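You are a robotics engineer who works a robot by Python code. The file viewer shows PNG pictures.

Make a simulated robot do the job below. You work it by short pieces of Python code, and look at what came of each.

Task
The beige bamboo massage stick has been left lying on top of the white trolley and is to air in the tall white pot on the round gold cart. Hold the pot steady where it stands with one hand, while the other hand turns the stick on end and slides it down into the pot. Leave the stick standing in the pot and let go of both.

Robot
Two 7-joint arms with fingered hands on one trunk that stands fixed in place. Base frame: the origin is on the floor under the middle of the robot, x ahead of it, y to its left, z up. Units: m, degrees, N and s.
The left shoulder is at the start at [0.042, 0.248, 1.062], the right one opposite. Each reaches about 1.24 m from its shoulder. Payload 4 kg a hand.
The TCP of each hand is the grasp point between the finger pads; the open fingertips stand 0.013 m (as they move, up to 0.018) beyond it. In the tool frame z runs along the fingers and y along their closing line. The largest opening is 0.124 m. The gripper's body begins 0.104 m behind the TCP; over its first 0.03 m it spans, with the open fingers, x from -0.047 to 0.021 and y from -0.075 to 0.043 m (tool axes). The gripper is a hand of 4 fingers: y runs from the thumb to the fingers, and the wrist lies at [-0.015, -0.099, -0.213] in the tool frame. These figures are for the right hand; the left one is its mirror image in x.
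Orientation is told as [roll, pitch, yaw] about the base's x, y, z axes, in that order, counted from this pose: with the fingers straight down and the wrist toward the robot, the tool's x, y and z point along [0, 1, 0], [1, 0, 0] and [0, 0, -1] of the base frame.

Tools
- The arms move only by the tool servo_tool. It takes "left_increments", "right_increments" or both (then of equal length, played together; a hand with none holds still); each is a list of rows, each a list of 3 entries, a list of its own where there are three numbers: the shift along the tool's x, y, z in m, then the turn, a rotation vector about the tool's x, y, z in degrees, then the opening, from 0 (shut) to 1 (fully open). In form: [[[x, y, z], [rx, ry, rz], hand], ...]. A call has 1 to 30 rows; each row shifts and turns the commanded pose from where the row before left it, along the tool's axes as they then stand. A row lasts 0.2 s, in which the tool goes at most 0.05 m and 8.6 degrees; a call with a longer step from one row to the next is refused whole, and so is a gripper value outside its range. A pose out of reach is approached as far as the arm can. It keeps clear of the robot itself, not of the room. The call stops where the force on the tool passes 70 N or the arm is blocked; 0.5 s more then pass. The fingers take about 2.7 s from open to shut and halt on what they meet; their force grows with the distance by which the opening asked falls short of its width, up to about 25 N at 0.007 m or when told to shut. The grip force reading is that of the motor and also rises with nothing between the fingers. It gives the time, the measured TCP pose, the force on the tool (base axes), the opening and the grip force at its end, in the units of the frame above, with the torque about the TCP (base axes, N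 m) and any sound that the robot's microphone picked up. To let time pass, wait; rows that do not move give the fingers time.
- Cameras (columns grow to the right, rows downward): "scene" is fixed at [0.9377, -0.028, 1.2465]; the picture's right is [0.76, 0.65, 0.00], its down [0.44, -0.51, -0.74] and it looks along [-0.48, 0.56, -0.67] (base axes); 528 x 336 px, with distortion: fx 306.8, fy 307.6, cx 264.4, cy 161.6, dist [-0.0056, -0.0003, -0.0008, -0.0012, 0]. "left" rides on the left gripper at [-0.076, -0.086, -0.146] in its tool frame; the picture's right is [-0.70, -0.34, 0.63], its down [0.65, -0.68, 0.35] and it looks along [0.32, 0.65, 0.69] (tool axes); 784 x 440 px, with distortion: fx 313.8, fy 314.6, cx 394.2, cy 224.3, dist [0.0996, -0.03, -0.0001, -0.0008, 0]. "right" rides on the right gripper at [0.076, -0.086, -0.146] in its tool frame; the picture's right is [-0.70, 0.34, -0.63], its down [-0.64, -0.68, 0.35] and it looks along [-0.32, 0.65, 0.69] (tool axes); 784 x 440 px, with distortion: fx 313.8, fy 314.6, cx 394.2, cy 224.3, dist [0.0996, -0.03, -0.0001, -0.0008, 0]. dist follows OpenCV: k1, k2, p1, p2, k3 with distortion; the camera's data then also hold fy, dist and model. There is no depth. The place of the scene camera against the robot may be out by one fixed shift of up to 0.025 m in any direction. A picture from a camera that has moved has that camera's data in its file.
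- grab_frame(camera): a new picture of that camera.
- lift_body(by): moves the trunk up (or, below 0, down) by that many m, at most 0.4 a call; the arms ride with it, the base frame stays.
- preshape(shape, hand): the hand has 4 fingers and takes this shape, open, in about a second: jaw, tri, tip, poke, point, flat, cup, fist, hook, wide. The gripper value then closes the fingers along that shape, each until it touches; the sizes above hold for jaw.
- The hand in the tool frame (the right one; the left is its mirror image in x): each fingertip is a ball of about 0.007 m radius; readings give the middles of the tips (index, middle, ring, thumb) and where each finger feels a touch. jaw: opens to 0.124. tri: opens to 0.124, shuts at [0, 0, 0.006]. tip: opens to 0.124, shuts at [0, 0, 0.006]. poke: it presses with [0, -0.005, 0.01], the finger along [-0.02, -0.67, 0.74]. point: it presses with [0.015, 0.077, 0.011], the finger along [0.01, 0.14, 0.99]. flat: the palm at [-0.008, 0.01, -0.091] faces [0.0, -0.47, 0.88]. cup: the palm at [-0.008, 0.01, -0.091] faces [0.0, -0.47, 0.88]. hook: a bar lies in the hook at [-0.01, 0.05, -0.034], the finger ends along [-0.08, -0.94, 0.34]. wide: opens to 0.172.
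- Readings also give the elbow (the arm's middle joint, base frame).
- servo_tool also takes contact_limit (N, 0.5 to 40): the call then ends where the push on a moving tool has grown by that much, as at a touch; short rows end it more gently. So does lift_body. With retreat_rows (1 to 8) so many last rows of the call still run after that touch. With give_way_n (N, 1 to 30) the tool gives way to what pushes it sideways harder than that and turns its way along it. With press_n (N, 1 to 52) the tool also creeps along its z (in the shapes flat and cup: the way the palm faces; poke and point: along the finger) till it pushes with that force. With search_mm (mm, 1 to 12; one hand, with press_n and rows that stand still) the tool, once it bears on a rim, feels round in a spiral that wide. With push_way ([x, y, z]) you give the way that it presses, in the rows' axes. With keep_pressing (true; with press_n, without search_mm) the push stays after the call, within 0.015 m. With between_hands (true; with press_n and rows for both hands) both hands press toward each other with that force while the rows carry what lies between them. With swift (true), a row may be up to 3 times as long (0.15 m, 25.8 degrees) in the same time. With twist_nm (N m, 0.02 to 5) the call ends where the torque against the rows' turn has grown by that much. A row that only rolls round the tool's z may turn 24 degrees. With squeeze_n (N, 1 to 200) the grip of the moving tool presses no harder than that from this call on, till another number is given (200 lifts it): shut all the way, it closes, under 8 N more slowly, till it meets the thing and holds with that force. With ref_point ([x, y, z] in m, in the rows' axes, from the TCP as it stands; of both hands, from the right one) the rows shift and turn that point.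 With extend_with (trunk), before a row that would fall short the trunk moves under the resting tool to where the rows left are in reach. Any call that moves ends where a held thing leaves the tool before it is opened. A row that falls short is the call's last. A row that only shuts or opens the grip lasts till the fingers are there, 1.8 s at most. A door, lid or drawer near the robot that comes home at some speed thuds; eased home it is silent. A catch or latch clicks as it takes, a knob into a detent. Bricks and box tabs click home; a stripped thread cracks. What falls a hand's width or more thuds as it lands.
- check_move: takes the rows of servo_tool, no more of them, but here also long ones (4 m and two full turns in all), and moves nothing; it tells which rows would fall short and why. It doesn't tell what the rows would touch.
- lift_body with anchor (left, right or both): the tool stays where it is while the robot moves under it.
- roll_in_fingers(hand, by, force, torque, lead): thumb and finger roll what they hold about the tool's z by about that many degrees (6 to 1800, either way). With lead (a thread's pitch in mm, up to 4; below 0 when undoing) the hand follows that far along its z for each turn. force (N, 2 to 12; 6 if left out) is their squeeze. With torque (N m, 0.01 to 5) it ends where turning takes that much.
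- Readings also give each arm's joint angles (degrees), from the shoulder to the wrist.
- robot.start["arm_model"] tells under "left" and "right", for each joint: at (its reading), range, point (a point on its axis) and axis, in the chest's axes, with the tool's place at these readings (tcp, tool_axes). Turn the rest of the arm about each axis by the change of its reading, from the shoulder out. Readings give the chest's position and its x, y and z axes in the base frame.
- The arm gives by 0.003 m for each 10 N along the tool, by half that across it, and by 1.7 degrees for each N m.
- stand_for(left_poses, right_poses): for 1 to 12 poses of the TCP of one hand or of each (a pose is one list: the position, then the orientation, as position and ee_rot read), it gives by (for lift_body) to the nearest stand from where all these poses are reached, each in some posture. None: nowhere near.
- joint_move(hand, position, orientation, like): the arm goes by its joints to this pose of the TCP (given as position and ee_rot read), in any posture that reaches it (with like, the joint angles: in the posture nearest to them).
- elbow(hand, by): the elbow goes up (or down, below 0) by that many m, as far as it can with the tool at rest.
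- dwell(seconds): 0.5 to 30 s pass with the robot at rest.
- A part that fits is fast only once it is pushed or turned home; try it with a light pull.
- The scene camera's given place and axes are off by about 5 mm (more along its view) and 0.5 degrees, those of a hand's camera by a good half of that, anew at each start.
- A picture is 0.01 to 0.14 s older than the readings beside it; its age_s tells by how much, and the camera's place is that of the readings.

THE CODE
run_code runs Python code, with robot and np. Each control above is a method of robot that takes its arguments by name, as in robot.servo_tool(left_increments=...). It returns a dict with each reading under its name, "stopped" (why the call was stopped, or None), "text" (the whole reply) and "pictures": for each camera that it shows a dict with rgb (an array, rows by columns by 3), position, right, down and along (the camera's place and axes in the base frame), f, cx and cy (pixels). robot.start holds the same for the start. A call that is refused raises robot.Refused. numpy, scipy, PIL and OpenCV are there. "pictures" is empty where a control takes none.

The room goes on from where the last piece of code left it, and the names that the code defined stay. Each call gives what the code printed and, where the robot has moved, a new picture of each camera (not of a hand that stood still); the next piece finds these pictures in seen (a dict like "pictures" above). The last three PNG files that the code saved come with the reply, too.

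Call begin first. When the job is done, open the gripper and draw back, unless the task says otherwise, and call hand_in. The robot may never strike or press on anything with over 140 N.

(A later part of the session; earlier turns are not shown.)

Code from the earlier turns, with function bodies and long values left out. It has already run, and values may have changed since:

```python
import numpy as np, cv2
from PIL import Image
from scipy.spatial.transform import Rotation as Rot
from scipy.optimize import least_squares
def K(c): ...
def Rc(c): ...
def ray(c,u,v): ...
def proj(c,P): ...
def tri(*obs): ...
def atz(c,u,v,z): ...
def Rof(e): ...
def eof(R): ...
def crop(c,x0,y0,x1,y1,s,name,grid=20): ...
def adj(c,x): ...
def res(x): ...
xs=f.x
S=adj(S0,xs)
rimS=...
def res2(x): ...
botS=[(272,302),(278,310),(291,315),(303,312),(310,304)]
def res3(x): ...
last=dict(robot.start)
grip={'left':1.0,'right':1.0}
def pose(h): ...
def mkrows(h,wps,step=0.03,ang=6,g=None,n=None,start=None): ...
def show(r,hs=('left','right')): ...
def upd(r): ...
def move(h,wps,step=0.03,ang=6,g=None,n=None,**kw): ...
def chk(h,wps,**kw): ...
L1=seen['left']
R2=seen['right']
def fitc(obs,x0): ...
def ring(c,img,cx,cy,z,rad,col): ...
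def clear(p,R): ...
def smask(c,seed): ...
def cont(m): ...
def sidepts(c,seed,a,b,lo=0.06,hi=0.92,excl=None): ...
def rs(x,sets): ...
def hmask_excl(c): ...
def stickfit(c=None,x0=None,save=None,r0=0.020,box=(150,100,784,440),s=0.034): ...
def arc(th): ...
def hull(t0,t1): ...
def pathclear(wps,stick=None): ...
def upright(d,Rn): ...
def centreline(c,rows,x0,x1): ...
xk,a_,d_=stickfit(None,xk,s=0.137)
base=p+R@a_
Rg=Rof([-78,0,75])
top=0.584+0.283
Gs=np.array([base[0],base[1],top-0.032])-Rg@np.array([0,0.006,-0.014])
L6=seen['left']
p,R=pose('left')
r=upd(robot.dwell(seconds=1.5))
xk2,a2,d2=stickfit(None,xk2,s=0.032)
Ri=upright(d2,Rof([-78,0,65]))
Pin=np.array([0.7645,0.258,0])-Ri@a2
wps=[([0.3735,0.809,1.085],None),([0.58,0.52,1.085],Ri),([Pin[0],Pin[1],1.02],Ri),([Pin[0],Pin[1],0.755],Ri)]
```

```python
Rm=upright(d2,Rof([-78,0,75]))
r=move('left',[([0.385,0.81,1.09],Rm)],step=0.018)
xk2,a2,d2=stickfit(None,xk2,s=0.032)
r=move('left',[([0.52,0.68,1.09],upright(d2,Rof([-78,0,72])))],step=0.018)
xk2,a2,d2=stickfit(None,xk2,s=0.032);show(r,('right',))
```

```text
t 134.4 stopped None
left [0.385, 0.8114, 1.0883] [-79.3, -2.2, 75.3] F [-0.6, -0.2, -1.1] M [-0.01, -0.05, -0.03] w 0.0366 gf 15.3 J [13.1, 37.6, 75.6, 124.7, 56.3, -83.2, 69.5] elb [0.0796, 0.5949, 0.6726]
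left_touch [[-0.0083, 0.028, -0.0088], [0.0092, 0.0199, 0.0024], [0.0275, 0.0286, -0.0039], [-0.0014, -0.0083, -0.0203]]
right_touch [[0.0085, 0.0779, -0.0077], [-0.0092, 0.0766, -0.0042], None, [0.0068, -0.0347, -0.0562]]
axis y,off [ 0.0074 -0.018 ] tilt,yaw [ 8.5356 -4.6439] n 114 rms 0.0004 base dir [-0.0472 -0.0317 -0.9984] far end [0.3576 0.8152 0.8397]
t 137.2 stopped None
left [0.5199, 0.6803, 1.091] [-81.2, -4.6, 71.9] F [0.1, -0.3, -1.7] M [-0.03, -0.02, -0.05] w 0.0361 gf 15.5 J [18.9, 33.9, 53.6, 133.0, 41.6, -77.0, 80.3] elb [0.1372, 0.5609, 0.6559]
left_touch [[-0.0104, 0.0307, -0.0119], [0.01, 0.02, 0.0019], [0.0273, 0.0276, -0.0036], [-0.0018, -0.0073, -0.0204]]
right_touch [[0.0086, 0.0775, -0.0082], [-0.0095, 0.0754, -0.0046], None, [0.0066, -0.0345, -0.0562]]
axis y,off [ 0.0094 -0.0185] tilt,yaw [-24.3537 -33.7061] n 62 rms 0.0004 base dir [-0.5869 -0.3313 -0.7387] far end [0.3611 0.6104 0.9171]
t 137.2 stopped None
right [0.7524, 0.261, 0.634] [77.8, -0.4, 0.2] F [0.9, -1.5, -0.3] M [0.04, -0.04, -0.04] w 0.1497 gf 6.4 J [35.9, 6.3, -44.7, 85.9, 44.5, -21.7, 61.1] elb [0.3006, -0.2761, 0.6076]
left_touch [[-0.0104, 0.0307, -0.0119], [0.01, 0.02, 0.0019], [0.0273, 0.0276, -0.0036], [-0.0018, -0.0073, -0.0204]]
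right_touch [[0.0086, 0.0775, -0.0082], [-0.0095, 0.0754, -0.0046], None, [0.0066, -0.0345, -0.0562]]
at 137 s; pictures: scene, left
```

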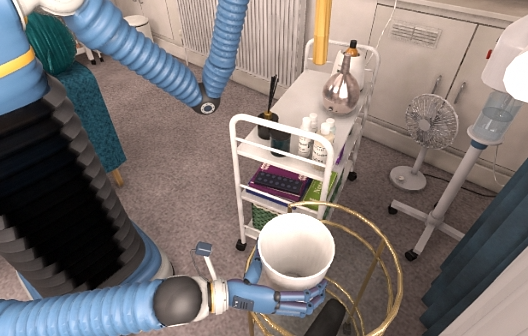

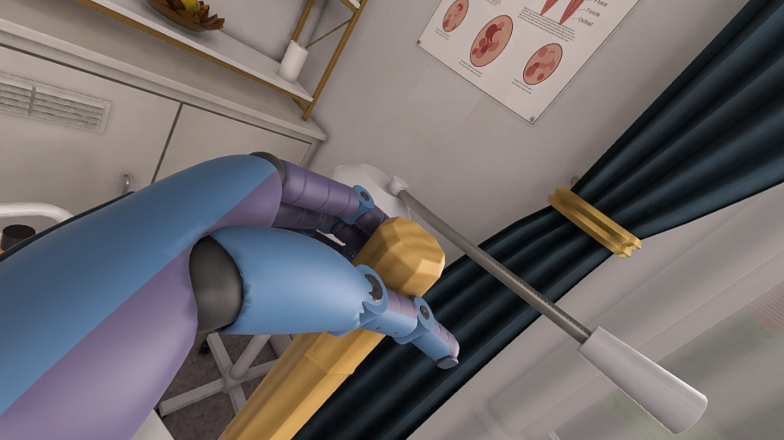

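```python
def bmask(rgb):
    im=rgb.astype(int);hsv=cv2.cvtColor(rgb,cv2.COLOR_RGB2HSV)
    return ((hsv[...,0]>9)&(hsv[...,0]<28)&(hsv[...,1]>55)&((im[...,1]-im[...,2])>22)).astype(np.uint8)
def stickfit(c=None,x0=None,save=None,r0=0.020,s=0.032,extra=None):
    c=c or robot.grab_frame(camera='left')['pictures']['left']
    p,R=pose('left')
    hsv=cv2.cvtColor(c['rgb'],cv2.COLOR_RGB2HSV)
    m=cv2.morphologyEx(bmask(c['rgb']),cv2.MORPH_OPEN,np.ones((3,3),np.uint8))
    hand=((hsv[...,0]>95)&(hsv[...,0]<145)&(hsv[...,1]>50)&(hsv[...,2]>60)).astype(np.uint8);hand=cv2.dilate(hand,np.ones((9,9),np.uint8))
    def ax(x):
        d=np.array([np.cos(x[2])*np.cos(x[3]),np.sin(x[3]),np.sin(x[2])*np.cos(x[3])]);e=np.array([-np.sin(x[2]),0,np.cos(x[2])])
        return np.array([0,x[0],0])+x[1]*e,d
    pts=[q for q in cont(m) if not hand[q[1],q[0]] and 2<q[1]<437 and 2<q[0]<781][::2]
    rays=[(R.T@(o-p),R.T@d) for o,d in (ray(c,*q) for q in pts)]
    O=np.array([a for a,b in rays]);D=np.array([b for a,b in rays])
    def geo(x):
        a,d=ax(x);n=np.cross(D,d);nn=np.linalg.norm(n,axis=1);n=n/nn[:,None]
        t=(np.cross(O-a,D)*(-n)).sum(1)/nn
        return np.abs(((O-a)*n).sum(1))-r0,t
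    x=np.array(x0,float)
    for gate,sc in [(0.015,0.002),(0.006,0.001),(0.003,0.0006)]:
        e,t=geo(x);sel=(abs(e)<gate)&(t>-s+0.012)&(t<0.23)
        x=least_squares(lambda x:np.r_[geo(x)[0][sel],(x[0]-0.008)*1.0,(x[1]+0.018)*1.0,(x[2:]-np.array(x0)[2:])*0.005],x,loss='soft_l1',f_scale=sc).x
    a,d=ax(x);e,t=geo(x)
    print('axis y,off',x[:2],'tilt,yaw',np.degrees(x[2:]),'n',sel.sum(),'rms',round(float(np.sqrt(np.mean(e[sel]**2))),4),'base dir',R@d,'foot',p+R@(a+(0.283-s)*d))
    if save:
        im=c['rgb'].copy()
        for q,k in zip(pts,sel): cv2.circle(im,tuple(int(v) for v in q),1,(0,255,0) if k else (255,0,0),-1)
        Image.fromarray(im).resize((1176,660)).save(save)
    return x,a,d
xk2,a2,d2=stickfit(None,[0.0075,-0.018,np.radians(8.5),np.radians(-4.6)])
Ri=Rof([-81,-5,68])
r=move('left',[([0.65,0.47,1.08],Ri)],step=0.02)
xk2,a2,d2=stickfit(None,xk2,save='a.png')
```

```text
axis y,off [ 0.0063 -0.0179] tilt,yaw [ 8.786  -3.4159] n 114 rms 0.0002 base dir [ 0.0062  0.0197 -0.9998] foot [0.5064 0.6968 0.8406]
t 140.2 stopped None
left [0.651, 0.4683, 1.0778] [-80.9, -5.1, 68.3] F [-0.5, 0.2, -2.1] M [-0.03, -0.04, -0.03] w 0.0356 gf 14.7 J [29.6, 27.1, 20.8, 138.7, 15.0, -79.1, 92.7] elb [0.2348, 0.4959, 0.6466]
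left_touch [[-0.0107, 0.0317, -0.0121], [0.0099, 0.021, 0.0022], [0.0273, 0.0279, -0.0041], [-0.0024, -0.0082, -0.021]]
right_touch [[0.0094, 0.0775, -0.0075], [-0.0091, 0.0753, -0.0036], None, [0.007, -0.0337, -0.0557]]
axis y,off [ 0.0092 -0.0196] tilt,yaw [ 9.1009 -2.8575] n 124 rms 0.0003 base dir [ 0.0145  0.0364 -0.9992] foot [0.6399 0.4932 0.8278]
at 140 s; pictures: scene, left, a.png
```

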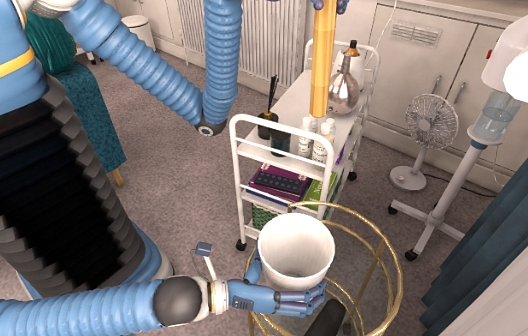

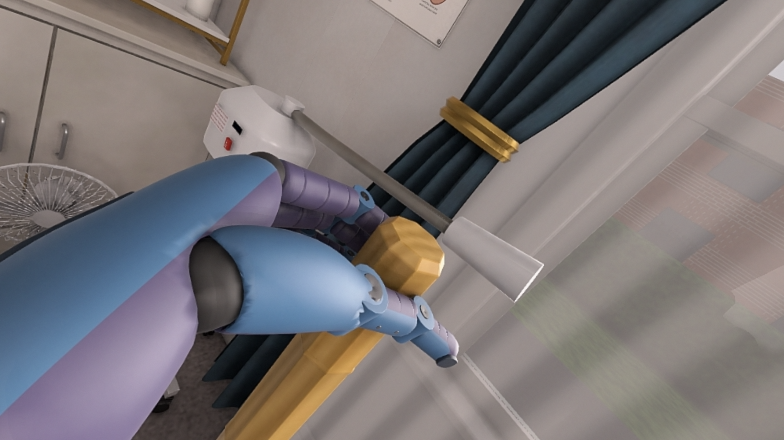

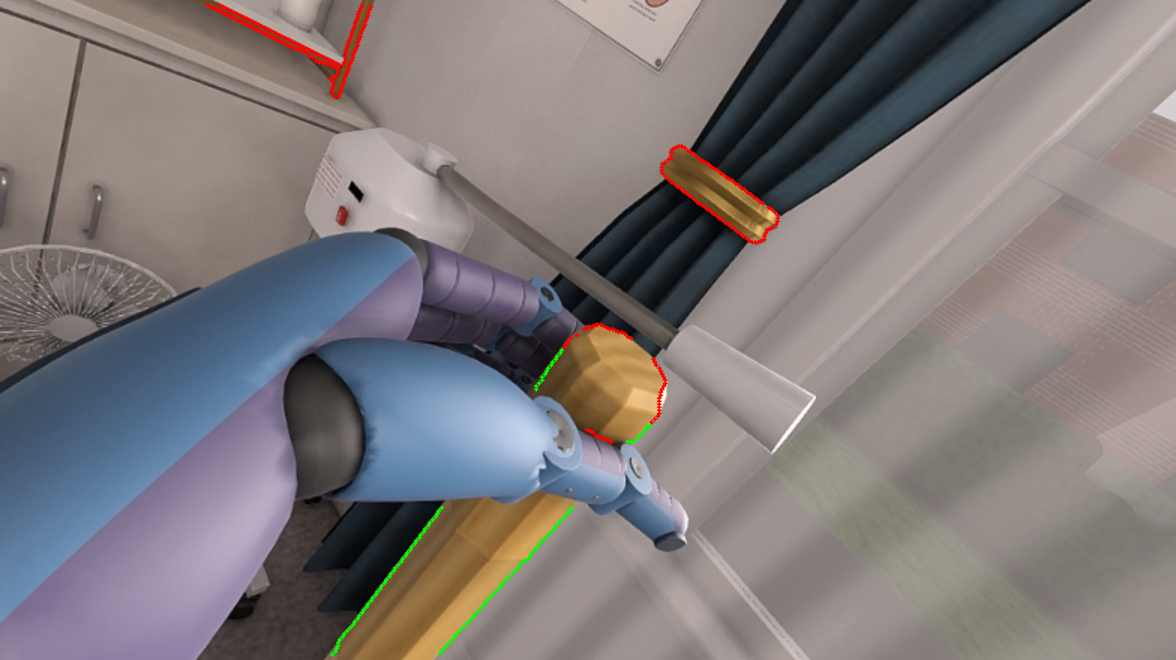

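```python
AM=robot.start['arm_model']['left']
def fk(q):
    cp=np.array(last['chest position']);CA=np.array(last['chest axes']).T
    Rm=np.eye(3);t=np.zeros(3);P=[]
    for i in range(7):
        pt=np.array(AM['point'][i]);P.append(Rm@pt+t)
        Q=Rot.from_rotvec(np.array(AM['axis'][i])*np.radians(q[i]-AM['at'][i])).as_matrix()
        t=t+Rm@(pt-Q@pt);Rm=Rm@Q
    return [cp+CA@x for x in P],cp+CA@(Rm@np.array(AM['tcp'])+t),CA@Rm@np.array(AM['tool_axes']).T
P,tcp,Rt=fk(last['left_joint angles']);print(np.array(P),tcp,last['left_elbow'])
Sh=P[1];El=np.array(last['left_elbow']);p,R=pose('left');wt=R.T@(P[5]-p);print('wrist in tool',wt)
l1=np.linalg.norm(El-Sh);l2=np.linalg.norm(P[5]-El);print(l1,l2)
post=[np.array([0.361,0.482,z]) for z in np.linspace(0.3,0.70,20)]+[np.array([0.38,0.485,0.72])*(1-t)+t*np.array([0.66,0.552,0.72]) for t in np.linspace(0,1,20)]
post=np.array(post)
def frame(W):
    n=W-Sh;D=np.linalg.norm(n);n/=D;al=(l1**2-l2**2+D**2)/(2*D);rad=np.sqrt(l1**2-al**2)
    dn=np.array([0,0,-1.])+n*n[2];dn/=np.linalg.norm(dn);return Sh+al*n,rad,dn,np.cross(n,dn),D
def segd(a,b):
    t=np.clip((post-a)@(b-a)/((b-a)@(b-a)),0,1);return np.linalg.norm(post-a-np.outer(t,b-a),axis=1).min()
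def armstate():
    p,R=pose('left');W=p+R@wt;E=np.array(last['left_elbow']);c,rad,dn,out,D=frame(W)
    print('psi',round(np.degrees(np.arctan2((E-c)@out,(E-c)@dn)),1),'axis dist to post/handle',round(segd(E,W),3),'D',round(D,3))
armstate()
def sim(wps,psi):
    p,R=pose('left');o=[]
    for row in mkrows('left',wps,step=0.04,ang=6):
        p=p+R@np.array(row[0]);R=R@Rot.from_rotvec(np.radians(row[1])).as_matrix();W=p+R@wt
        c,rad,dn,out,D=frame(W);E=c+rad*(np.cos(np.radians(psi))*dn+np.sin(np.radians(psi))*out)
        o.append((round(float(segd(E,W)),3),round(float(D),2)))
    print(psi,o)
for psi in [10,18,28]:
    sim([([0.778,0.243,1.0],None),([0.778,0.243,0.755],None)],psi)
    sim([([0.635,0.41,1.0],None),([0.66,0.28,0.995],None),([0.778,0.243,0.995],None),([0.778,0.243,0.755],None)],psi)
chk('left',[([0.635,0.41,1.0],None),([0.66,0.28,0.995],None),([0.778,0.243,0.995],None),([0.778,0.243,0.755],None)],step=0.04)
```

```text
[[0.0415 0.162  1.0615]
 [0.0414 0.2473 1.0616]
 [0.0906 0.3185 0.9318]
 [0.2354 0.4962 0.6467]
 [0.3118 0.4951 0.7848]
 [0.4102 0.4513 1.0929]
 [0.4631 0.4663 1.0892]] [0.6452 0.4652 1.0838] [0.2348, 0.4959, 0.6466]
wrist in tool [ 0.0103 -0.103  -0.2185]
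0.5209513612323022 0.48160508954275766
psi 15.9 axis dist to post/handle 0.098 D 0.423
10 [(0.084, 0.42), (0.095, 0.43), (0.112, 0.44), (0.131, 0.45), (0.15, 0.46), (0.168, 0.48), (0.183, 0.5), (0.191, 0.5), (0.197, 0.51), (0.202, 0.52), (0.206, 0.53), (0.209, 0.54), (0.212, 0.56), (0.214, 0.58)]
10 [(0.1, 0.41), (0.12, 0.39), (0.14, 0.38), (0.149, 0.38), (0.161, 0.38), (0.174, 0.38), (0.188, 0.38), (0.186, 0.41), (0.185, 0.44), (0.185, 0.47), (0.185, 0.5), (0.193, 0.5), (0.199, 0.51), (0.204, 0.53), (0.208, 0.54), (0.211, 0.56), (0.214, 0.58)]
18 [(0.09, 0.42), (0.081, 0.43), (0.082, 0.44), (0.091, 0.45), (0.105, 0.46), (0.118, 0.48), (0.129, 0.5), (0.142, 0.5), (0.152, 0.51), (0.161, 0.52), (0.168, 0.53), (0.174, 0.54), (0.179, 0.56), (0.183, 0.58)]
18 [(0.112, 0.41), (0.122, 0.39), (0.135, 0.38), (0.135, 0.38), (0.138, 0.38), (0.143, 0.38), (0.151, 0.38), (0.144, 0.41), (0.139, 0.44), (0.134, 0.47), (0.131, 0.5), (0.145, 0.5), (0.156, 0.51), (0.165, 0.53), (0.173, 0.54), (0.178, 0.56), (0.183, 0.58)]
28 [(0.129, 0.42), (0.105, 0.43), (0.085, 0.44), (0.07, 0.45), (0.064, 0.46), (0.065, 0.48), (0.071, 0.5), (0.087, 0.5), (0.1, 0.51), (0.112, 0.52), (0.121, 0.53), (0.13, 0.54), (0.137, 0.56), (0.143, 0.58)]
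28 [(0.149, 0.41), (0.146, 0.39), (0.147, 0.38), (0.137, 0.38), (0.127, 0.38), (0.12, 0.38), (0.114, 0.38), (0.1, 0.41), (0.089, 0.44), (0.081, 0.47), (0.074, 0.5), (0.091, 0.5), (0.105, 0.51), (0.117, 0.53), (0.128, 0.54), (0.136, 0.56), (0.143, 0.58)]
left hand would fall short: row 5 (row 5: joint 4 at its end (1 is at the shoulder); short by 0.011 m and 0.0 degrees; another posture of the arm reaches the last pose; with extend_with the robot looks for a place from which the rows are in reach)
left fingertips at the last pose, as now bent (base frame): [[0.79, 0.259, 0.765], [0.789, 0.262, 0.749], [0.785, 0.273, 0.733], [0.774, 0.217, 0.753]]
at 140 s; pictures: scene
```

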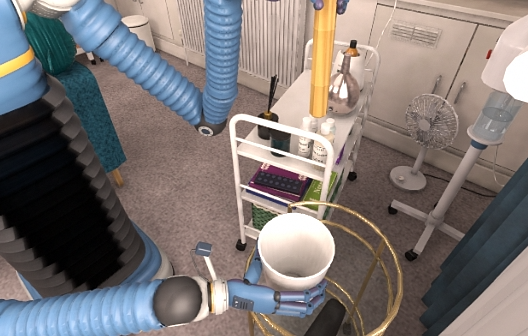

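```python
wps=[([0.66,0.41,1.005],Rof([-81,-4,68])),([0.705,0.29,1.0],None)]
sim(wps,18)
t=chk('left',wps,step=0.02)['text']
if 'every row' in t:
    r=move('left',wps[:1],step=0.015);armstate()
    p,R=pose('left');E=np.array(last['left_elbow'])
    if segd(E,p+R@wt)>0.10:
        r=move('left',wps[1:],step=0.015);armstate()
    xk2,a2,d2=stickfit(None,xk2);show(r,('right',))
```

```text
18 [(0.106, 0.42), (0.11, 0.41), (0.118, 0.41), (0.115, 0.41), (0.116, 0.41), (0.121, 0.42), (0.129, 0.43)]
every row is in reach
left fingertips at the last pose, as now bent (base frame): [[0.717, 0.307, 1.01], [0.716, 0.31, 0.994], [0.712, 0.32, 0.977], [0.701, 0.265, 0.998]]
t 142.3 stopped None
left [0.6586, 0.4094, 1.0046] [-81.2, -4.3, 67.7] F [-0.2, -0.1, -2.5] M [-0.07, -0.04, 0.01] w 0.0354 gf 14.4 J [22.6, 19.8, 14.9, 140.6, 5.6, -72.6, 94.0] elb [0.1912, 0.4312, 0.5989]
left_touch [[-0.0103, 0.0324, -0.0123], [0.0101, 0.02, 0.0025], [0.0267, 0.0275, -0.0041], [-0.0022, -0.0079, -0.0207]]
right_touch [[0.0095, 0.0769, -0.008], [-0.009, 0.0746, -0.0043], None, [0.0064, -0.0344, -0.0557]]
psi 14.8 axis dist to post/handle 0.12 D 0.406
t 144.5 stopped None
left [0.7049, 0.2901, 1.0034] [-81.1, -4.1, 67.7] F [-0.3, 0.4, -2.1] M [-0.08, -0.08, 0.02] w 0.0354 gf 15.1 J [28.8, 13.0, -2.0, 138.2, -11.9, -75.6, 98.4] elb [0.2492, 0.3633, 0.5991]
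left_touch [[-0.0107, 0.0322, -0.0119], [0.0107, 0.0206, 0.0004], [0.0274, 0.0277, -0.0041], [-0.0018, -0.0082, -0.0206]]
right_touch [[0.0089, 0.0766, -0.0076], [-0.0092, 0.0751, -0.0041], None, [0.0067, -0.034, -0.0553]]
psi 13.0 axis dist to post/handle 0.152 D 0.426
axis y,off [ 0.0097 -0.0187] tilt,yaw [ 7.8146 -3.2009] n 148 rms 0.001 base dir [-0.0115  0.0217 -0.9997] foot [0.6883 0.3116 0.7535]
t 144.5 stopped None
right [0.7525, 0.2609, 0.6338] [77.8, -0.4, 0.2] F [2.4, -0.3, 0.2] M [0.02, 0.0, -0.05] w 0.1497 gf 5.7 J [35.8, 6.1, -44.6, 85.9, 44.2, -21.9, 61.2] elb [0.3011, -0.277, 0.6099]
left_touch [[-0.0107, 0.0322, -0.0119], [0.0107, 0.0206, 0.0004], [0.0274, 0.0277, -0.0041], [-0.0018, -0.0082, -0.0206]]
right_touch [[0.0089, 0.0766, -0.0076], [-0.0092, 0.0751, -0.0041], None, [0.0067, -0.034, -0.0553]]
at 145 s; pictures: scene, left
```

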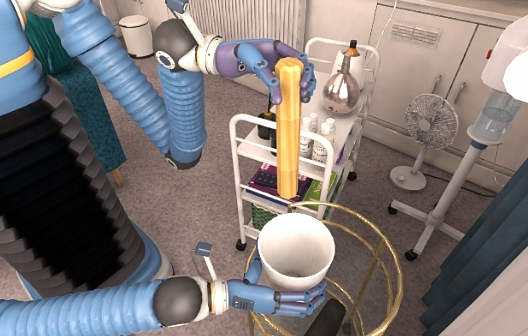

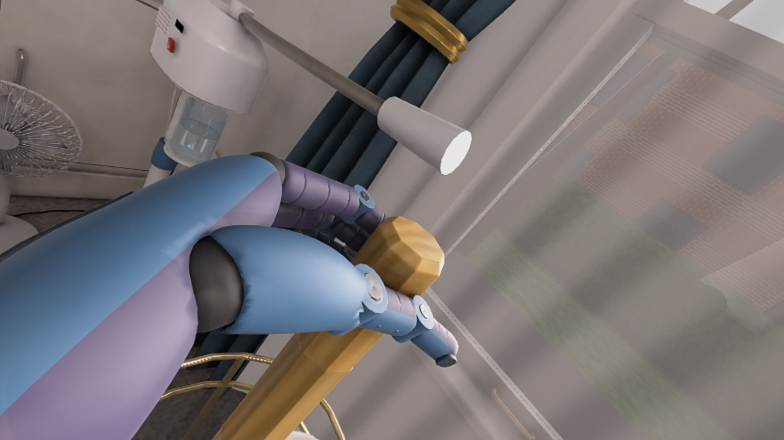

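```python
Ri=upright(d2,Rof([-81,-4,68]))
Pin=np.array([0.7645,0.258,0])-Ri@a2
r=move('left',[([Pin[0],Pin[1],0.99],Ri)],step=0.012);armstate()
xk2,a2,d2=stickfit(None,xk2)
c=robot.grab_frame(camera='right')['pictures']['right'];im=c['rgb'].copy();Rp=c
p,R=pose('left')
ring(c,im,0.764,0.256,0.709,0.0745,(255,0,0))
for t in np.linspace(0.1,0.251,8):
    uv=proj(c,p+R@(a2+t*d2))[0];cv2.circle(im,(int(uv[0]),int(uv[1])),2,(0,0,255),-1)
Image.fromarray(im).resize((1176,660)).save('a.png')
c=adj(robot.grab_frame(camera='scene')['pictures']['scene'],xs);Sp=c;c2=dict(c);c2['rgb']=c['rgb'].copy()
for u_,v_ in rimS: cv2.circle(c2['rgb'],(int(round(u_)),int(round(v_))),0,(255,0,0),-1)
for t in np.linspace(-0.032,0.251,12):
    uv=proj(c,p+R@(a2+t*d2))[0];cv2.circle(c2['rgb'],(int(uv[0]),int(uv[1])),0,(0,0,255),-1)
crop(c2,220,70,400,336,4,'b.png',20)
```

```text
t 146.7 stopped None
left [0.7782, 0.2445, 0.9883] [-82.2, -3.2, 67.8] F [-0.7, -0.1, -2.3] M [-0.06, 0.01, 0.02] w 0.0353 gf 15.6 J [33.2, 11.5, -9.1, 128.6, -18.4, -71.3, 105.0] elb [0.2841, 0.3448, 0.6107]
left_touch [[-0.0102, 0.0323, -0.0116], [0.0101, 0.0203, 0.0011], [0.0283, 0.0272, -0.0043], [-0.0024, -0.0074, -0.0214]]
right_touch [[0.0096, 0.0763, -0.0081], [-0.0094, 0.0743, -0.0036], None, [0.0068, -0.0342, -0.0562]]
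psi 14.1 axis dist to post/handle 0.157 D 0.5
axis y,off [ 0.008  -0.0171] tilt,yaw [ 7.2998 -3.422 ] n 130 rms 0.0007 base dir [-0.0095 -0.0003 -1.    ] foot [0.763  0.2583 0.7379]
at 147 s; pictures: scene, left, a.png, b.png
```

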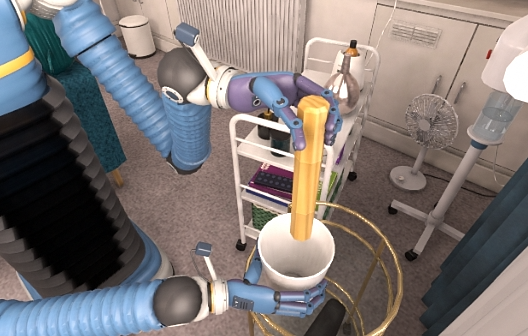

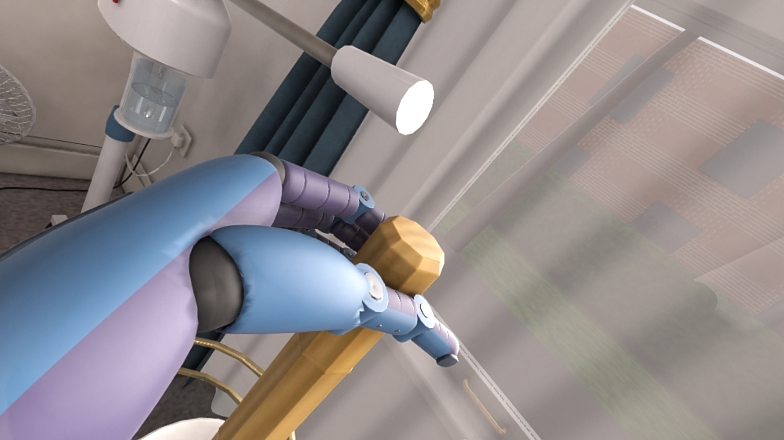

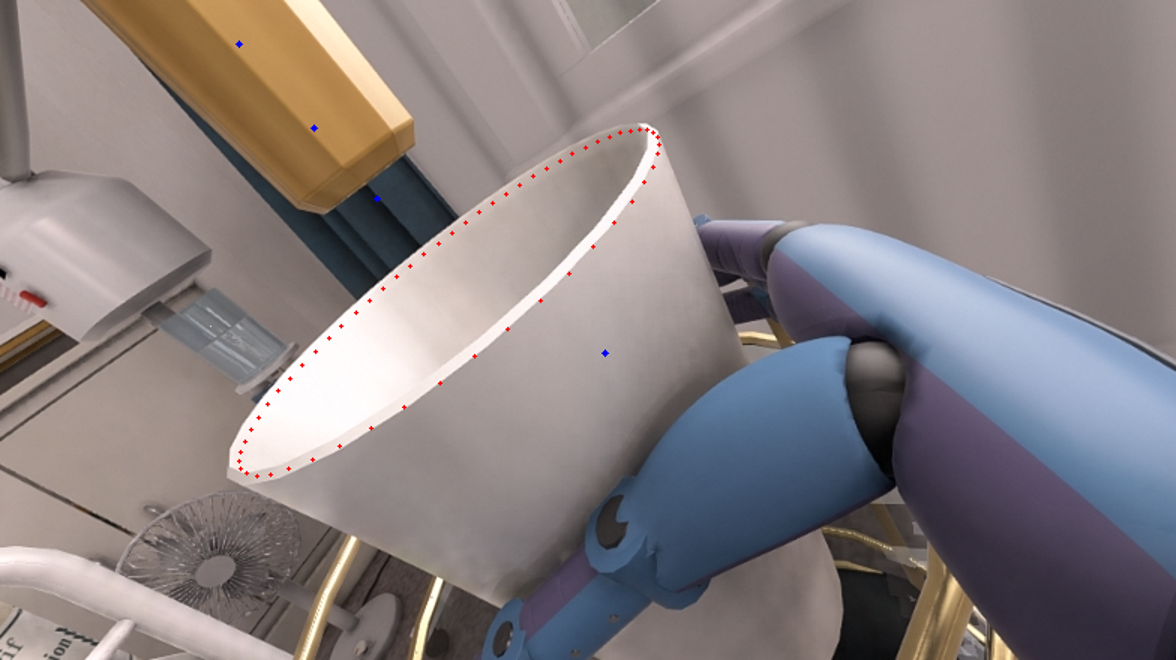

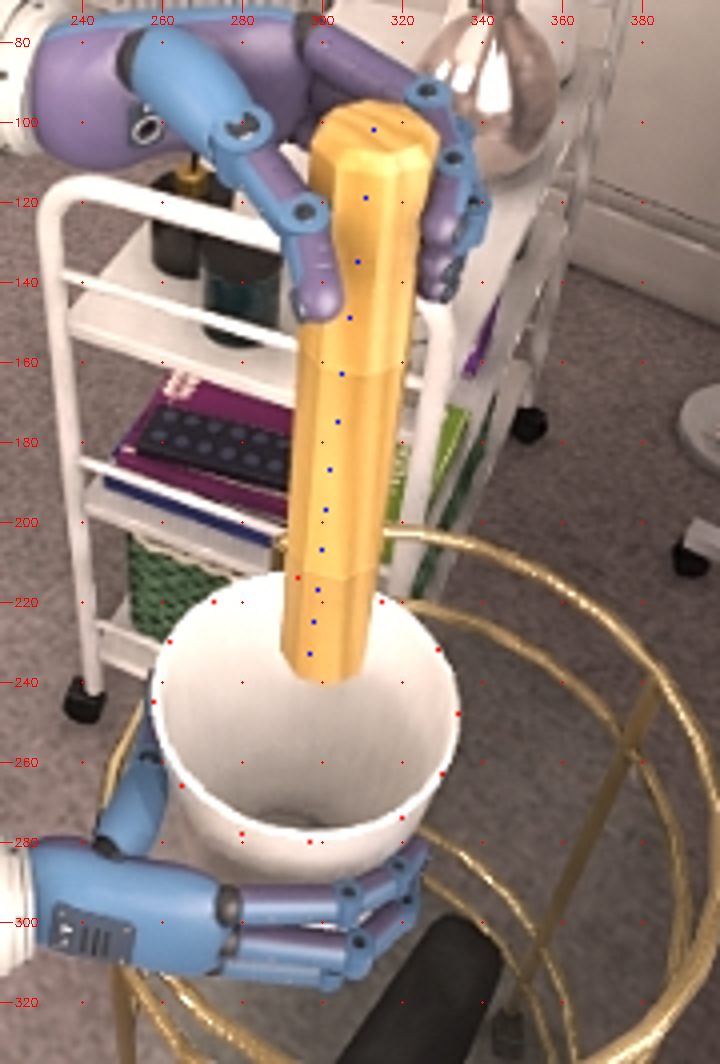

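```python
def plane(c,a,d,t0,t1,excl=None):
    m=cv2.morphologyEx(bmask(c['rgb']),cv2.MORPH_OPEN,np.ones((3,3),np.uint8));out=[]
    for q in cont(m):
        if excl and excl(*q): continue
        if min(q)<2 or q[1]>m.shape[0]-3: continue
        o,dd=ray(c,*q);t=np.linalg.lstsq(np.c_[d,-dd],o-a,rcond=None)[0];n=np.cross(dd,d);n/=np.linalg.norm(n)
        if t0<t[0]<t1 and t[1]>0 and 0.008<abs(n@(o-a))<0.03: out.append((o,dd,np.sign(n@(o-a))))
    return out
def multifit(sets,z0=0.85):
    def rs(x):
        a=np.array([x[0],x[1],z0]);d=np.array([x[2],x[3],-1]);r=[]
        for i,s in enumerate(sets):
            for o,dd,sg in s:
                n=np.cross(dd,d);n/=np.linalg.norm(n);r.append((n@(o-a)+(x[4+2*i+1]))*sg-x[4+2*i])
            r+= [x[4+2*i+1]*3]
        return r
    p,R=pose('left');a=p+R@a2
    f=least_squares(rs,[a[0],a[1],0,0]+[0.02,0]*len(sets),loss='cauchy',f_scale=0.001);print([len(s) for s in sets],f.x,np.degrees(f.x[2:4]));return f.x
p,R=pose('left');a=p+R@a2;d=R@d2;Lp=seen['left']
sR=plane(Rp,a,d,0.1,0.235);sS=plane(Sp,a,d,0.04,0.22,excl=lambda u,v:(195<v<212) or 155<v<185);sL=plane(Lp,a,d,-0.02,0.22,excl=hmask_excl(Lp))
multifit([sR,sS]);multifit([sR,sL]);multifit([sS,sL]);xm=multifit([sR,sS,sL])
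```

```text
[215, 68] [ 0.7657  0.2625  0.0208 -0.0197  0.0199 -0.      0.02    0.    ] [ 1.1932 -1.1261]
[215, 307] [ 0.6504  0.1575  0.1312 -0.2275 -0.      0.     -0.     -0.    ] [  7.5194 -13.0371]
[68, 307] [ 0.7674  0.2595  0.005   0.0048  0.0198  0.0001  0.0204 -0.    ] [0.2888 0.2778]
[215, 68, 307] [ 0.7646  0.2584  0.0098  0.0053  0.0197  0.0001  0.0199  0.0031  0.0199
 -0.0002] [0.5608 0.3059]
at 147 s; pictures: none, as the robot has not moved
```

```python
p,R=pose('left')
Ri=Rot.from_rotvec(np.cross([0.008,0.002,-1],[0,0,-1.])).as_matrix()@R
Pin=np.array([0.7645,0.258,0])-Ri@a2
r=move('left',[([Pin[0],Pin[1],0.93],Ri)],step=0.008,contact_limit=4)
r=move('left',[([Pin[0],Pin[1],0.83],Ri)],step=0.008,contact_limit=4);armstate()
xk2,a2,d2=stickfit(None,xk2);show(r,('right',))
```

```text
t 149.4 stopped None
left [0.7774, 0.2429, 0.9325] [-82.1, -2.7, 67.9] F [0.4, -0.1, -2.2] M [-0.03, -0.03, 0.01] w 0.0352 gf 15.0 J [27.4, 11.6, -9.4, 127.4, -20.8, -65.6, 108.3] elb [0.2369, 0.3481, 0.5891]
left_touch [[-0.0099, 0.0321, -0.0119], [0.0101, 0.0199, 0.0012], [0.0264, 0.0283, -0.004], [-0.0024, -0.007, -0.0217]]
right_touch [[0.0098, 0.0769, -0.0076], [-0.0086, 0.0751, -0.004], None, [0.0067, -0.0338, -0.0556]]
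t 154.0 stopped None
left [0.7765, 0.2438, 0.8283] [-81.6, -2.8, 67.7] F [-0.5, 1.0, -2.1] M [-0.08, -0.04, 0.03] w 0.0351 gf 14.9 J [18.9, 12.4, -10.2, 123.1, -26.5, -54.9, 115.6] elb [0.1635, 0.3541, 0.5688]
left_touch [[-0.0101, 0.0326, -0.0128], [0.0095, 0.021, 0.0007], [0.0264, 0.0261, -0.0049], [-0.0032, -0.008, -0.0208]]
right_touch [[0.0081, 0.0771, -0.0069], [-0.0089, 0.0745, -0.004], None, [0.0073, -0.034, -0.0551]]
psi 15.4 axis dist to post/handle 0.184 D 0.54
axis y,off [ 0.0084 -0.0173] tilt,yaw [ 7.2512 -3.2702] n 128 rms 0.0006 base dir [-0.0216 -0.     -0.9998] foot [0.7582 0.2581 0.5781]
t 154.0 stopped None
right [0.7525, 0.2608, 0.6339] [77.9, -0.4, 0.2] F [0.4, -1.1, 0.3] M [0.03, -0.02, -0.05] w 0.1497 gf 6.0 J [35.9, 6.1, -44.6, 85.9, 44.2, -21.9, 61.2] elb [0.2964, -0.276, 0.6085]
left_touch [[-0.0101, 0.0326, -0.0128], [0.0095, 0.021, 0.0007], [0.0264, 0.0261, -0.0049], [-0.0032, -0.008, -0.0208]]
right_touch [[0.0081, 0.0771, -0.0069], [-0.0089, 0.0745, -0.004], None, [0.0073, -0.034, -0.0551]]
at 154 s; pictures: scene, left
```

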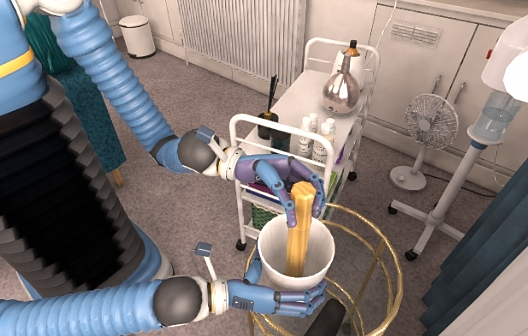

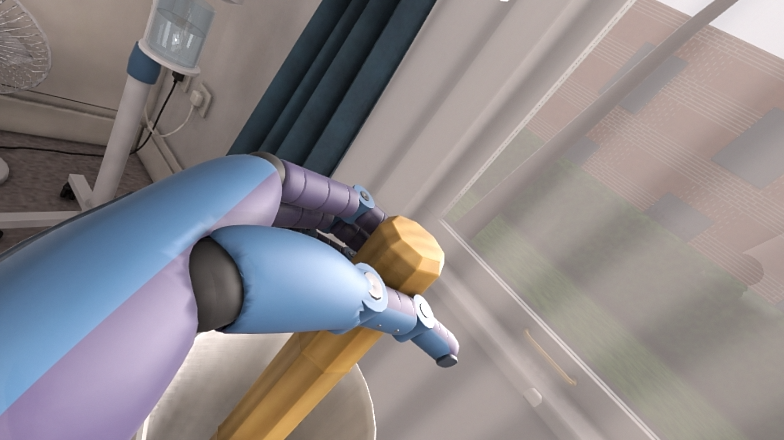

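```python
r=move('left',[([Pin[0],Pin[1],0.785],Ri)],step=0.004,contact_limit=3)
if not r['stopped']:
    r=move('left',[([Pin[0],Pin[1],0.749],Ri)],step=0.0013,contact_limit=2.2)
r=upd(robot.dwell(seconds=1.0));show(r)
xk2,a2,d2=stickfit(None,xk2)
c=robot.grab_frame(camera='right')['pictures']['right'];Image.fromarray(c['rgb']).save('a.png')
```

```text
t 156.8 stopped None
left [0.7773, 0.2441, 0.7852] [-81.9, -3.1, 67.8] F [1.1, -0.9, -2.0] M [-0.02, -0.06, 0.03] w 0.0349 gf 15.1 J [15.7, 11.7, -9.9, 120.3, -29.8, -49.4, 118.7] elb [0.1358, 0.3481, 0.558]
left_touch [[-0.0097, 0.0317, -0.0117], [0.0101, 0.0202, 0.0018], [0.0271, 0.0271, -0.0033], [-0.0032, -0.0071, -0.0215]]
right_touch [[0.0079, 0.0768, -0.0071], [-0.0088, 0.0753, -0.0039], None, [0.0056, -0.034, -0.0572]]
t 163.0 stopped stopped in row 28 (left hand): the force on the tool changed by as much as was asked; the commanded pose now lies on the row's line, as far along as the tool got
left [0.7765, 0.2439, 0.7505] [-81.8, -3.3, 67.9] F [0.6, 0.2, 0.2] M [-0.01, -0.01, -0.01] w 0.0349 gf 14.5 J [14.2, 13.8, -11.9, 118.0, -33.6, -47.4, 124.8] elb [0.124, 0.3636, 0.5594]
left_touch [[-0.0107, 0.0312, -0.012], [0.0104, 0.0196, 0.0012], [0.0269, 0.0264, -0.004], [-0.0034, -0.0071, -0.0215]]
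right_touch [[0.0085, 0.077, -0.007], [-0.0089, 0.074, -0.0032], None, [0.0072, -0.034, -0.0566]]
t 164.0 stopped None
left [0.7765, 0.2438, 0.7506] [-81.8, -3.3, 67.9] F [0.5, -0.2, -0.1] M [-0.01, -0.04, -0.04] w 0.0348 gf 15.0 J [14.2, 13.8, -11.9, 118.0, -33.6, -47.4, 124.8] elb [0.124, 0.3636, 0.5594]
right [0.754, 0.2594, 0.6353] [77.8, -0.4, 0.2] F [0.1, -1.0, -0.7] M [0.07, -0.04, -0.03] w 0.1501 gf 6.1 J [35.9, 6.1, -44.7, 85.8, 44.4, -21.8, 61.1] elb [0.2964, -0.276, 0.6085]
left_touch [[-0.0101, 0.0324, -0.0115], [0.0098, 0.0202, 0.0011], [0.0276, 0.0274, -0.0045], [-0.0025, -0.0075, -0.0206]]
right_touch [[0.0092, 0.0769, -0.0067], [-0.0095, 0.0749, -0.0026], None, [0.0072, -0.0337, -0.0566]]
axis y,off [ 0.0094 -0.0176] tilt,yaw [19.5946  4.9895] n 107 rms 0.0013 base dir [ 0.2362  0.0585 -0.9699] foot [0.8234 0.2739 0.5042]
at 164 s; pictures: scene, left, a.png
```

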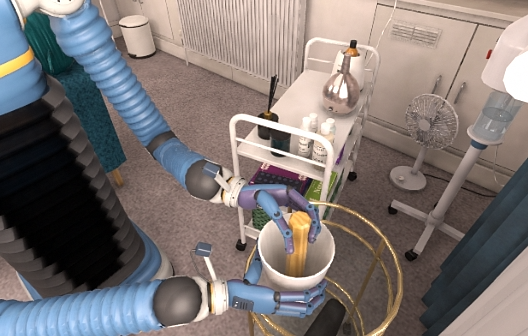

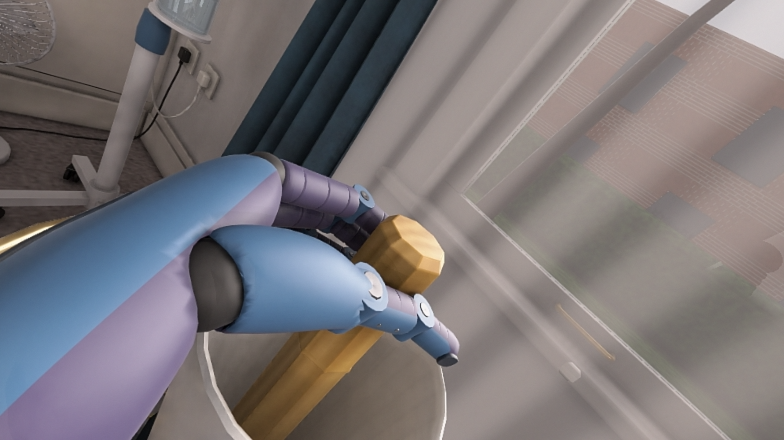

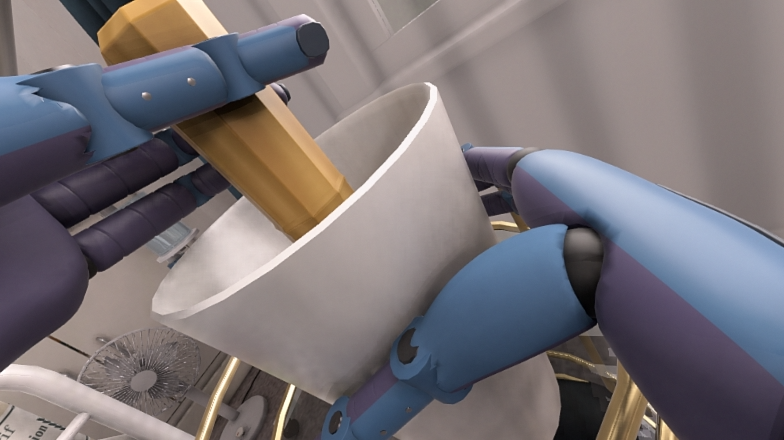

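```python
for sq in [8,3,1]:
    r=upd(robot.servo_tool(left_increments=[[[0,0,0],[0,0,0],0.0]]*2,squeeze_n=sq));show(r,('left',))
print(r['left_fingertips'])
r=upd(robot.servo_tool(left_increments=[[[0,0,0],[0,0,0],g] for g in [0.36,0.39,0.42,0.45,0.48,0.48]]));grip['left']=0.48;show(r,('left',));print(r['left_fingertips'])
r=upd(robot.dwell(seconds=1.5));show(r)
c=robot.grab_frame(camera='right')['pictures']['right'];Image.fromarray(c['rgb']).save('a.png')
```

```text
t 164.9 stopped None
left [0.7765, 0.2438, 0.7507] [-81.8, -3.1, 67.8] F [-1.1, -0.1, -0.7] M [-0.06, -0.04, 0.03] w 0.0353 gf 7.8 J [14.2, 13.8, -11.9, 118.0, -33.5, -47.4, 124.8] elb [0.124, 0.3636, 0.5594]
left_touch [[-0.0102, 0.0324, -0.0129], [0.0095, 0.0188, 0.0008], [0.0261, 0.0265, -0.0036], [-0.0031, -0.0063, -0.0226]]
right_touch [[0.0084, 0.0768, -0.0063], [-0.0095, 0.0754, -0.0024], None, [0.0069, -0.0338, -0.0559]]
t 165.9 stopped None
left [0.7765, 0.2439, 0.7509] [-81.8, -3.1, 67.8] F [-0.1, 1.4, -0.3] M [0.01, -0.06, 0.0] w 0.0375 gf 3.2 J [14.2, 13.8, -11.9, 118.0, -33.5, -47.4, 124.8] elb [0.124, 0.3636, 0.5594]
left_touch [[-0.0102, 0.0313, -0.0131], [0.0098, 0.0192, 0.0007], [0.0272, 0.0254, -0.0041], [-0.0028, -0.0084, -0.0232]]
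right_touch [[0.01, 0.0775, -0.0076], [-0.0084, 0.0751, -0.0035], None, [0.0069, -0.0343, -0.0555]]
t 166.8 stopped None
left [0.7766, 0.2439, 0.7508] [-81.8, -3.1, 67.8] F [-0.3, -0.2, -0.4] M [-0.03, 0.04, 0.0] w 0.0368 gf 1.5 J [14.2, 13.8, -11.9, 118.0, -33.5, -47.4, 124.8] elb [0.124, 0.3636, 0.5594]
left_touch [[-0.0095, 0.0314, -0.0132], [0.0101, 0.0197, 0.0008], [0.0263, 0.0252, -0.0043], [-0.0033, -0.0088, -0.0252]]
right_touch [[0.0093, 0.0762, -0.0071], [-0.009, 0.074, -0.0029], None, [0.0082, -0.0359, -0.0558]]
[[-0.0085, 0.0228, 0.0049], [0.0092, 0.0222, 0.0051], [0.0262, 0.0299, 0.0006], [0.0, -0.0306, 0.0073]]
t 169.4 stopped None
left [0.7765, 0.2439, 0.7508] [-81.8, -3.1, 67.8] F [-0.7, -0.6, 0.5] M [-0.04, -0.02, 0.01] w 0.0601 gf 0.0 J [14.2, 13.9, -11.9, 118.0, -33.5, -47.5, 124.8] elb [0.124, 0.3636, 0.5594]
right_touch [[0.0096, 0.0743, -0.0033], [-0.0081, 0.0729, 0.0007], None, [0.0077, -0.0356, -0.055]]
[[-0.0074, 0.037, 0.0047], [0.0091, 0.0369, 0.0045], [0.0254, 0.039, -0.0005], [0.0008, -0.0376, 0.0062]]
t 170.9 stopped None
left [0.7765, 0.2439, 0.7508] [-81.8, -3.1, 67.8] F [-0.6, 0.2, 0.6] M [-0.03, -0.06, 0.02] w 0.0602 gf 0.1 J [14.2, 13.9, -11.9, 118.0, -33.5, -47.5, 124.8] elb [0.124, 0.3636, 0.5594]
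right [0.7544, 0.2592, 0.6356] [77.9, -0.5, 0.2] F [2.4, -0.8, 1.4] M [0.06, -0.12, 0.0] w 0.138 gf 6.1 J [35.9, 6.2, -44.7, 85.8, 44.4, -21.6, 61.0] elb [0.2995, -0.2784, 0.6082]
right_touch [[0.0095, 0.0738, -0.0023], [-0.0086, 0.0717, 0.0012], None, [0.0063, -0.0366, -0.0557]]
at 171 s; pictures: scene, right, left, a.png
```

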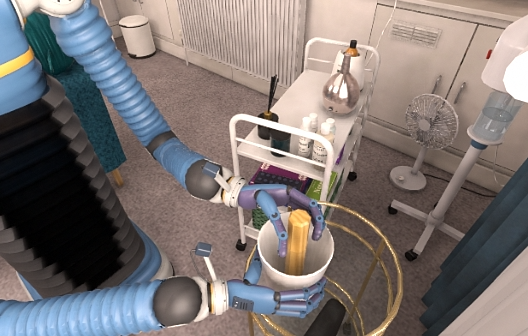

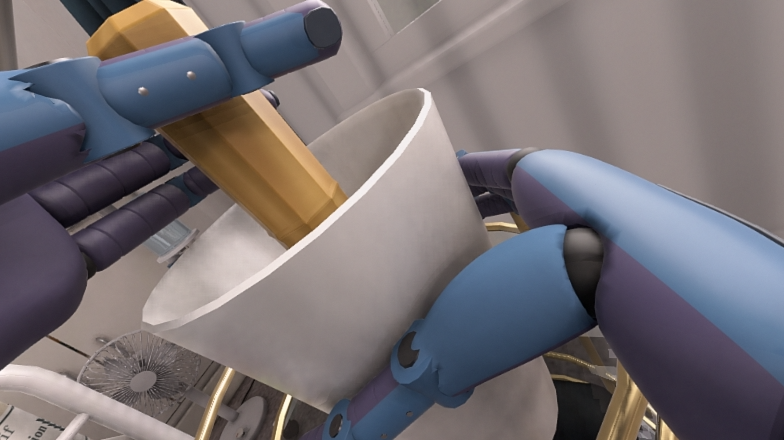

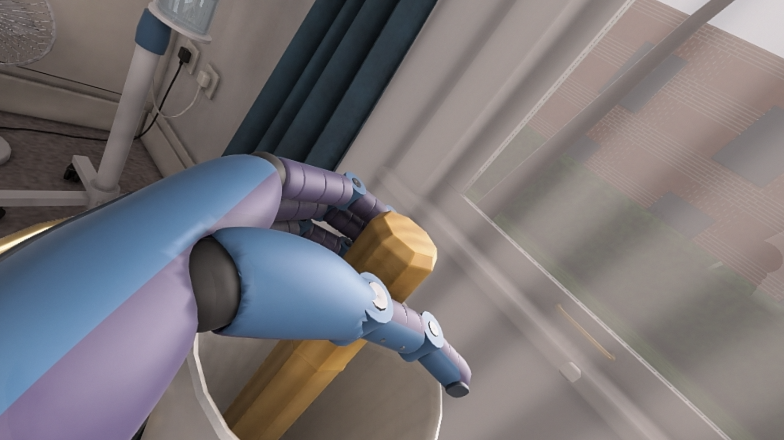

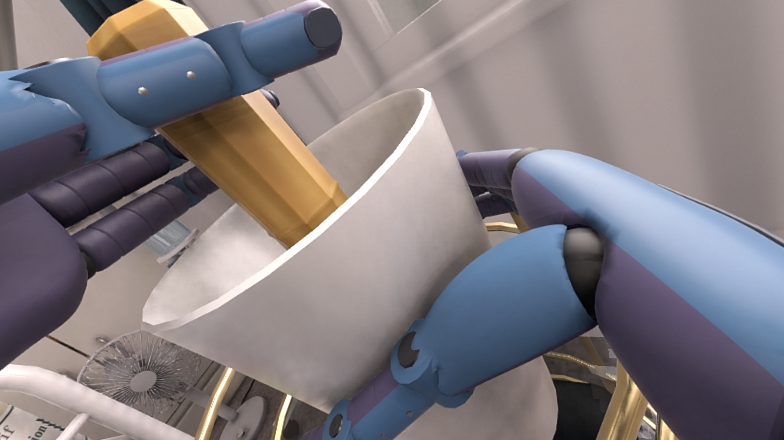

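```python
r=upd(robot.servo_tool(right_increments=[[[0,0,0],[0,0,0],0.0]]*3,squeeze_n=2));show(r,('right',))
r=upd(robot.servo_tool(left_increments=[[[0,0,0],[0,0,0],g] for g in [0.55,0.62,0.69,0.76,0.8]]));grip['left']=0.8;show(r)
c=robot.grab_frame(camera='scene')['pictures']['scene'];c2=dict(c);c2['rgb']=c['rgb'].copy()
for u_,v_ in rimS+botS: cv2.circle(c2['rgb'],(int(round(u_)),int(round(v_))),0,(255,0,0),-1)
crop(c2,220,170,380,336,6,'b.png',20)
```

```text
t 171.8 stopped None
right [0.7542, 0.2595, 0.6354] [77.8, -0.4, 0.2] F [1.5, -1.2, 0.0] M [0.04, -0.04, 0.02] w 0.1369 gf 2.2 J [35.9, 6.2, -44.7, 85.8, 44.4, -21.7, 61.0] elb [0.3033, -0.2766, 0.6123]
right_touch [[0.0097, 0.0741, -0.0036], [-0.0077, 0.0722, -0.0003], None, [0.0074, -0.0374, -0.055]]
t 174.8 stopped None
left [0.7765, 0.2438, 0.7508] [-81.8, -3.1, 67.8] F [-0.6, -0.2, -0.1] M [-0.02, -0.01, 0.0] w 0.0981 gf 0.0 J [14.3, 13.8, -11.9, 118.0, -33.5, -47.5, 124.8] elb [0.124, 0.3636, 0.5594]
right [0.754, 0.2594, 0.6354] [77.8, -0.4, 0.3] F [-0.5, -0.3, 0.2] M [0.01, -0.04, 0.05] w 0.1325 gf 1.7 J [36.0, 6.2, -44.8, 85.8, 44.6, -21.7, 61.0] elb [0.303, -0.2793, 0.6111]
right_touch [[0.0093, 0.0735, -0.0049], [-0.0078, 0.0713, 0.0001], None, [0.0039, -0.0539, -0.029]]
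at 175 s; pictures: scene, right, left, b.png
```

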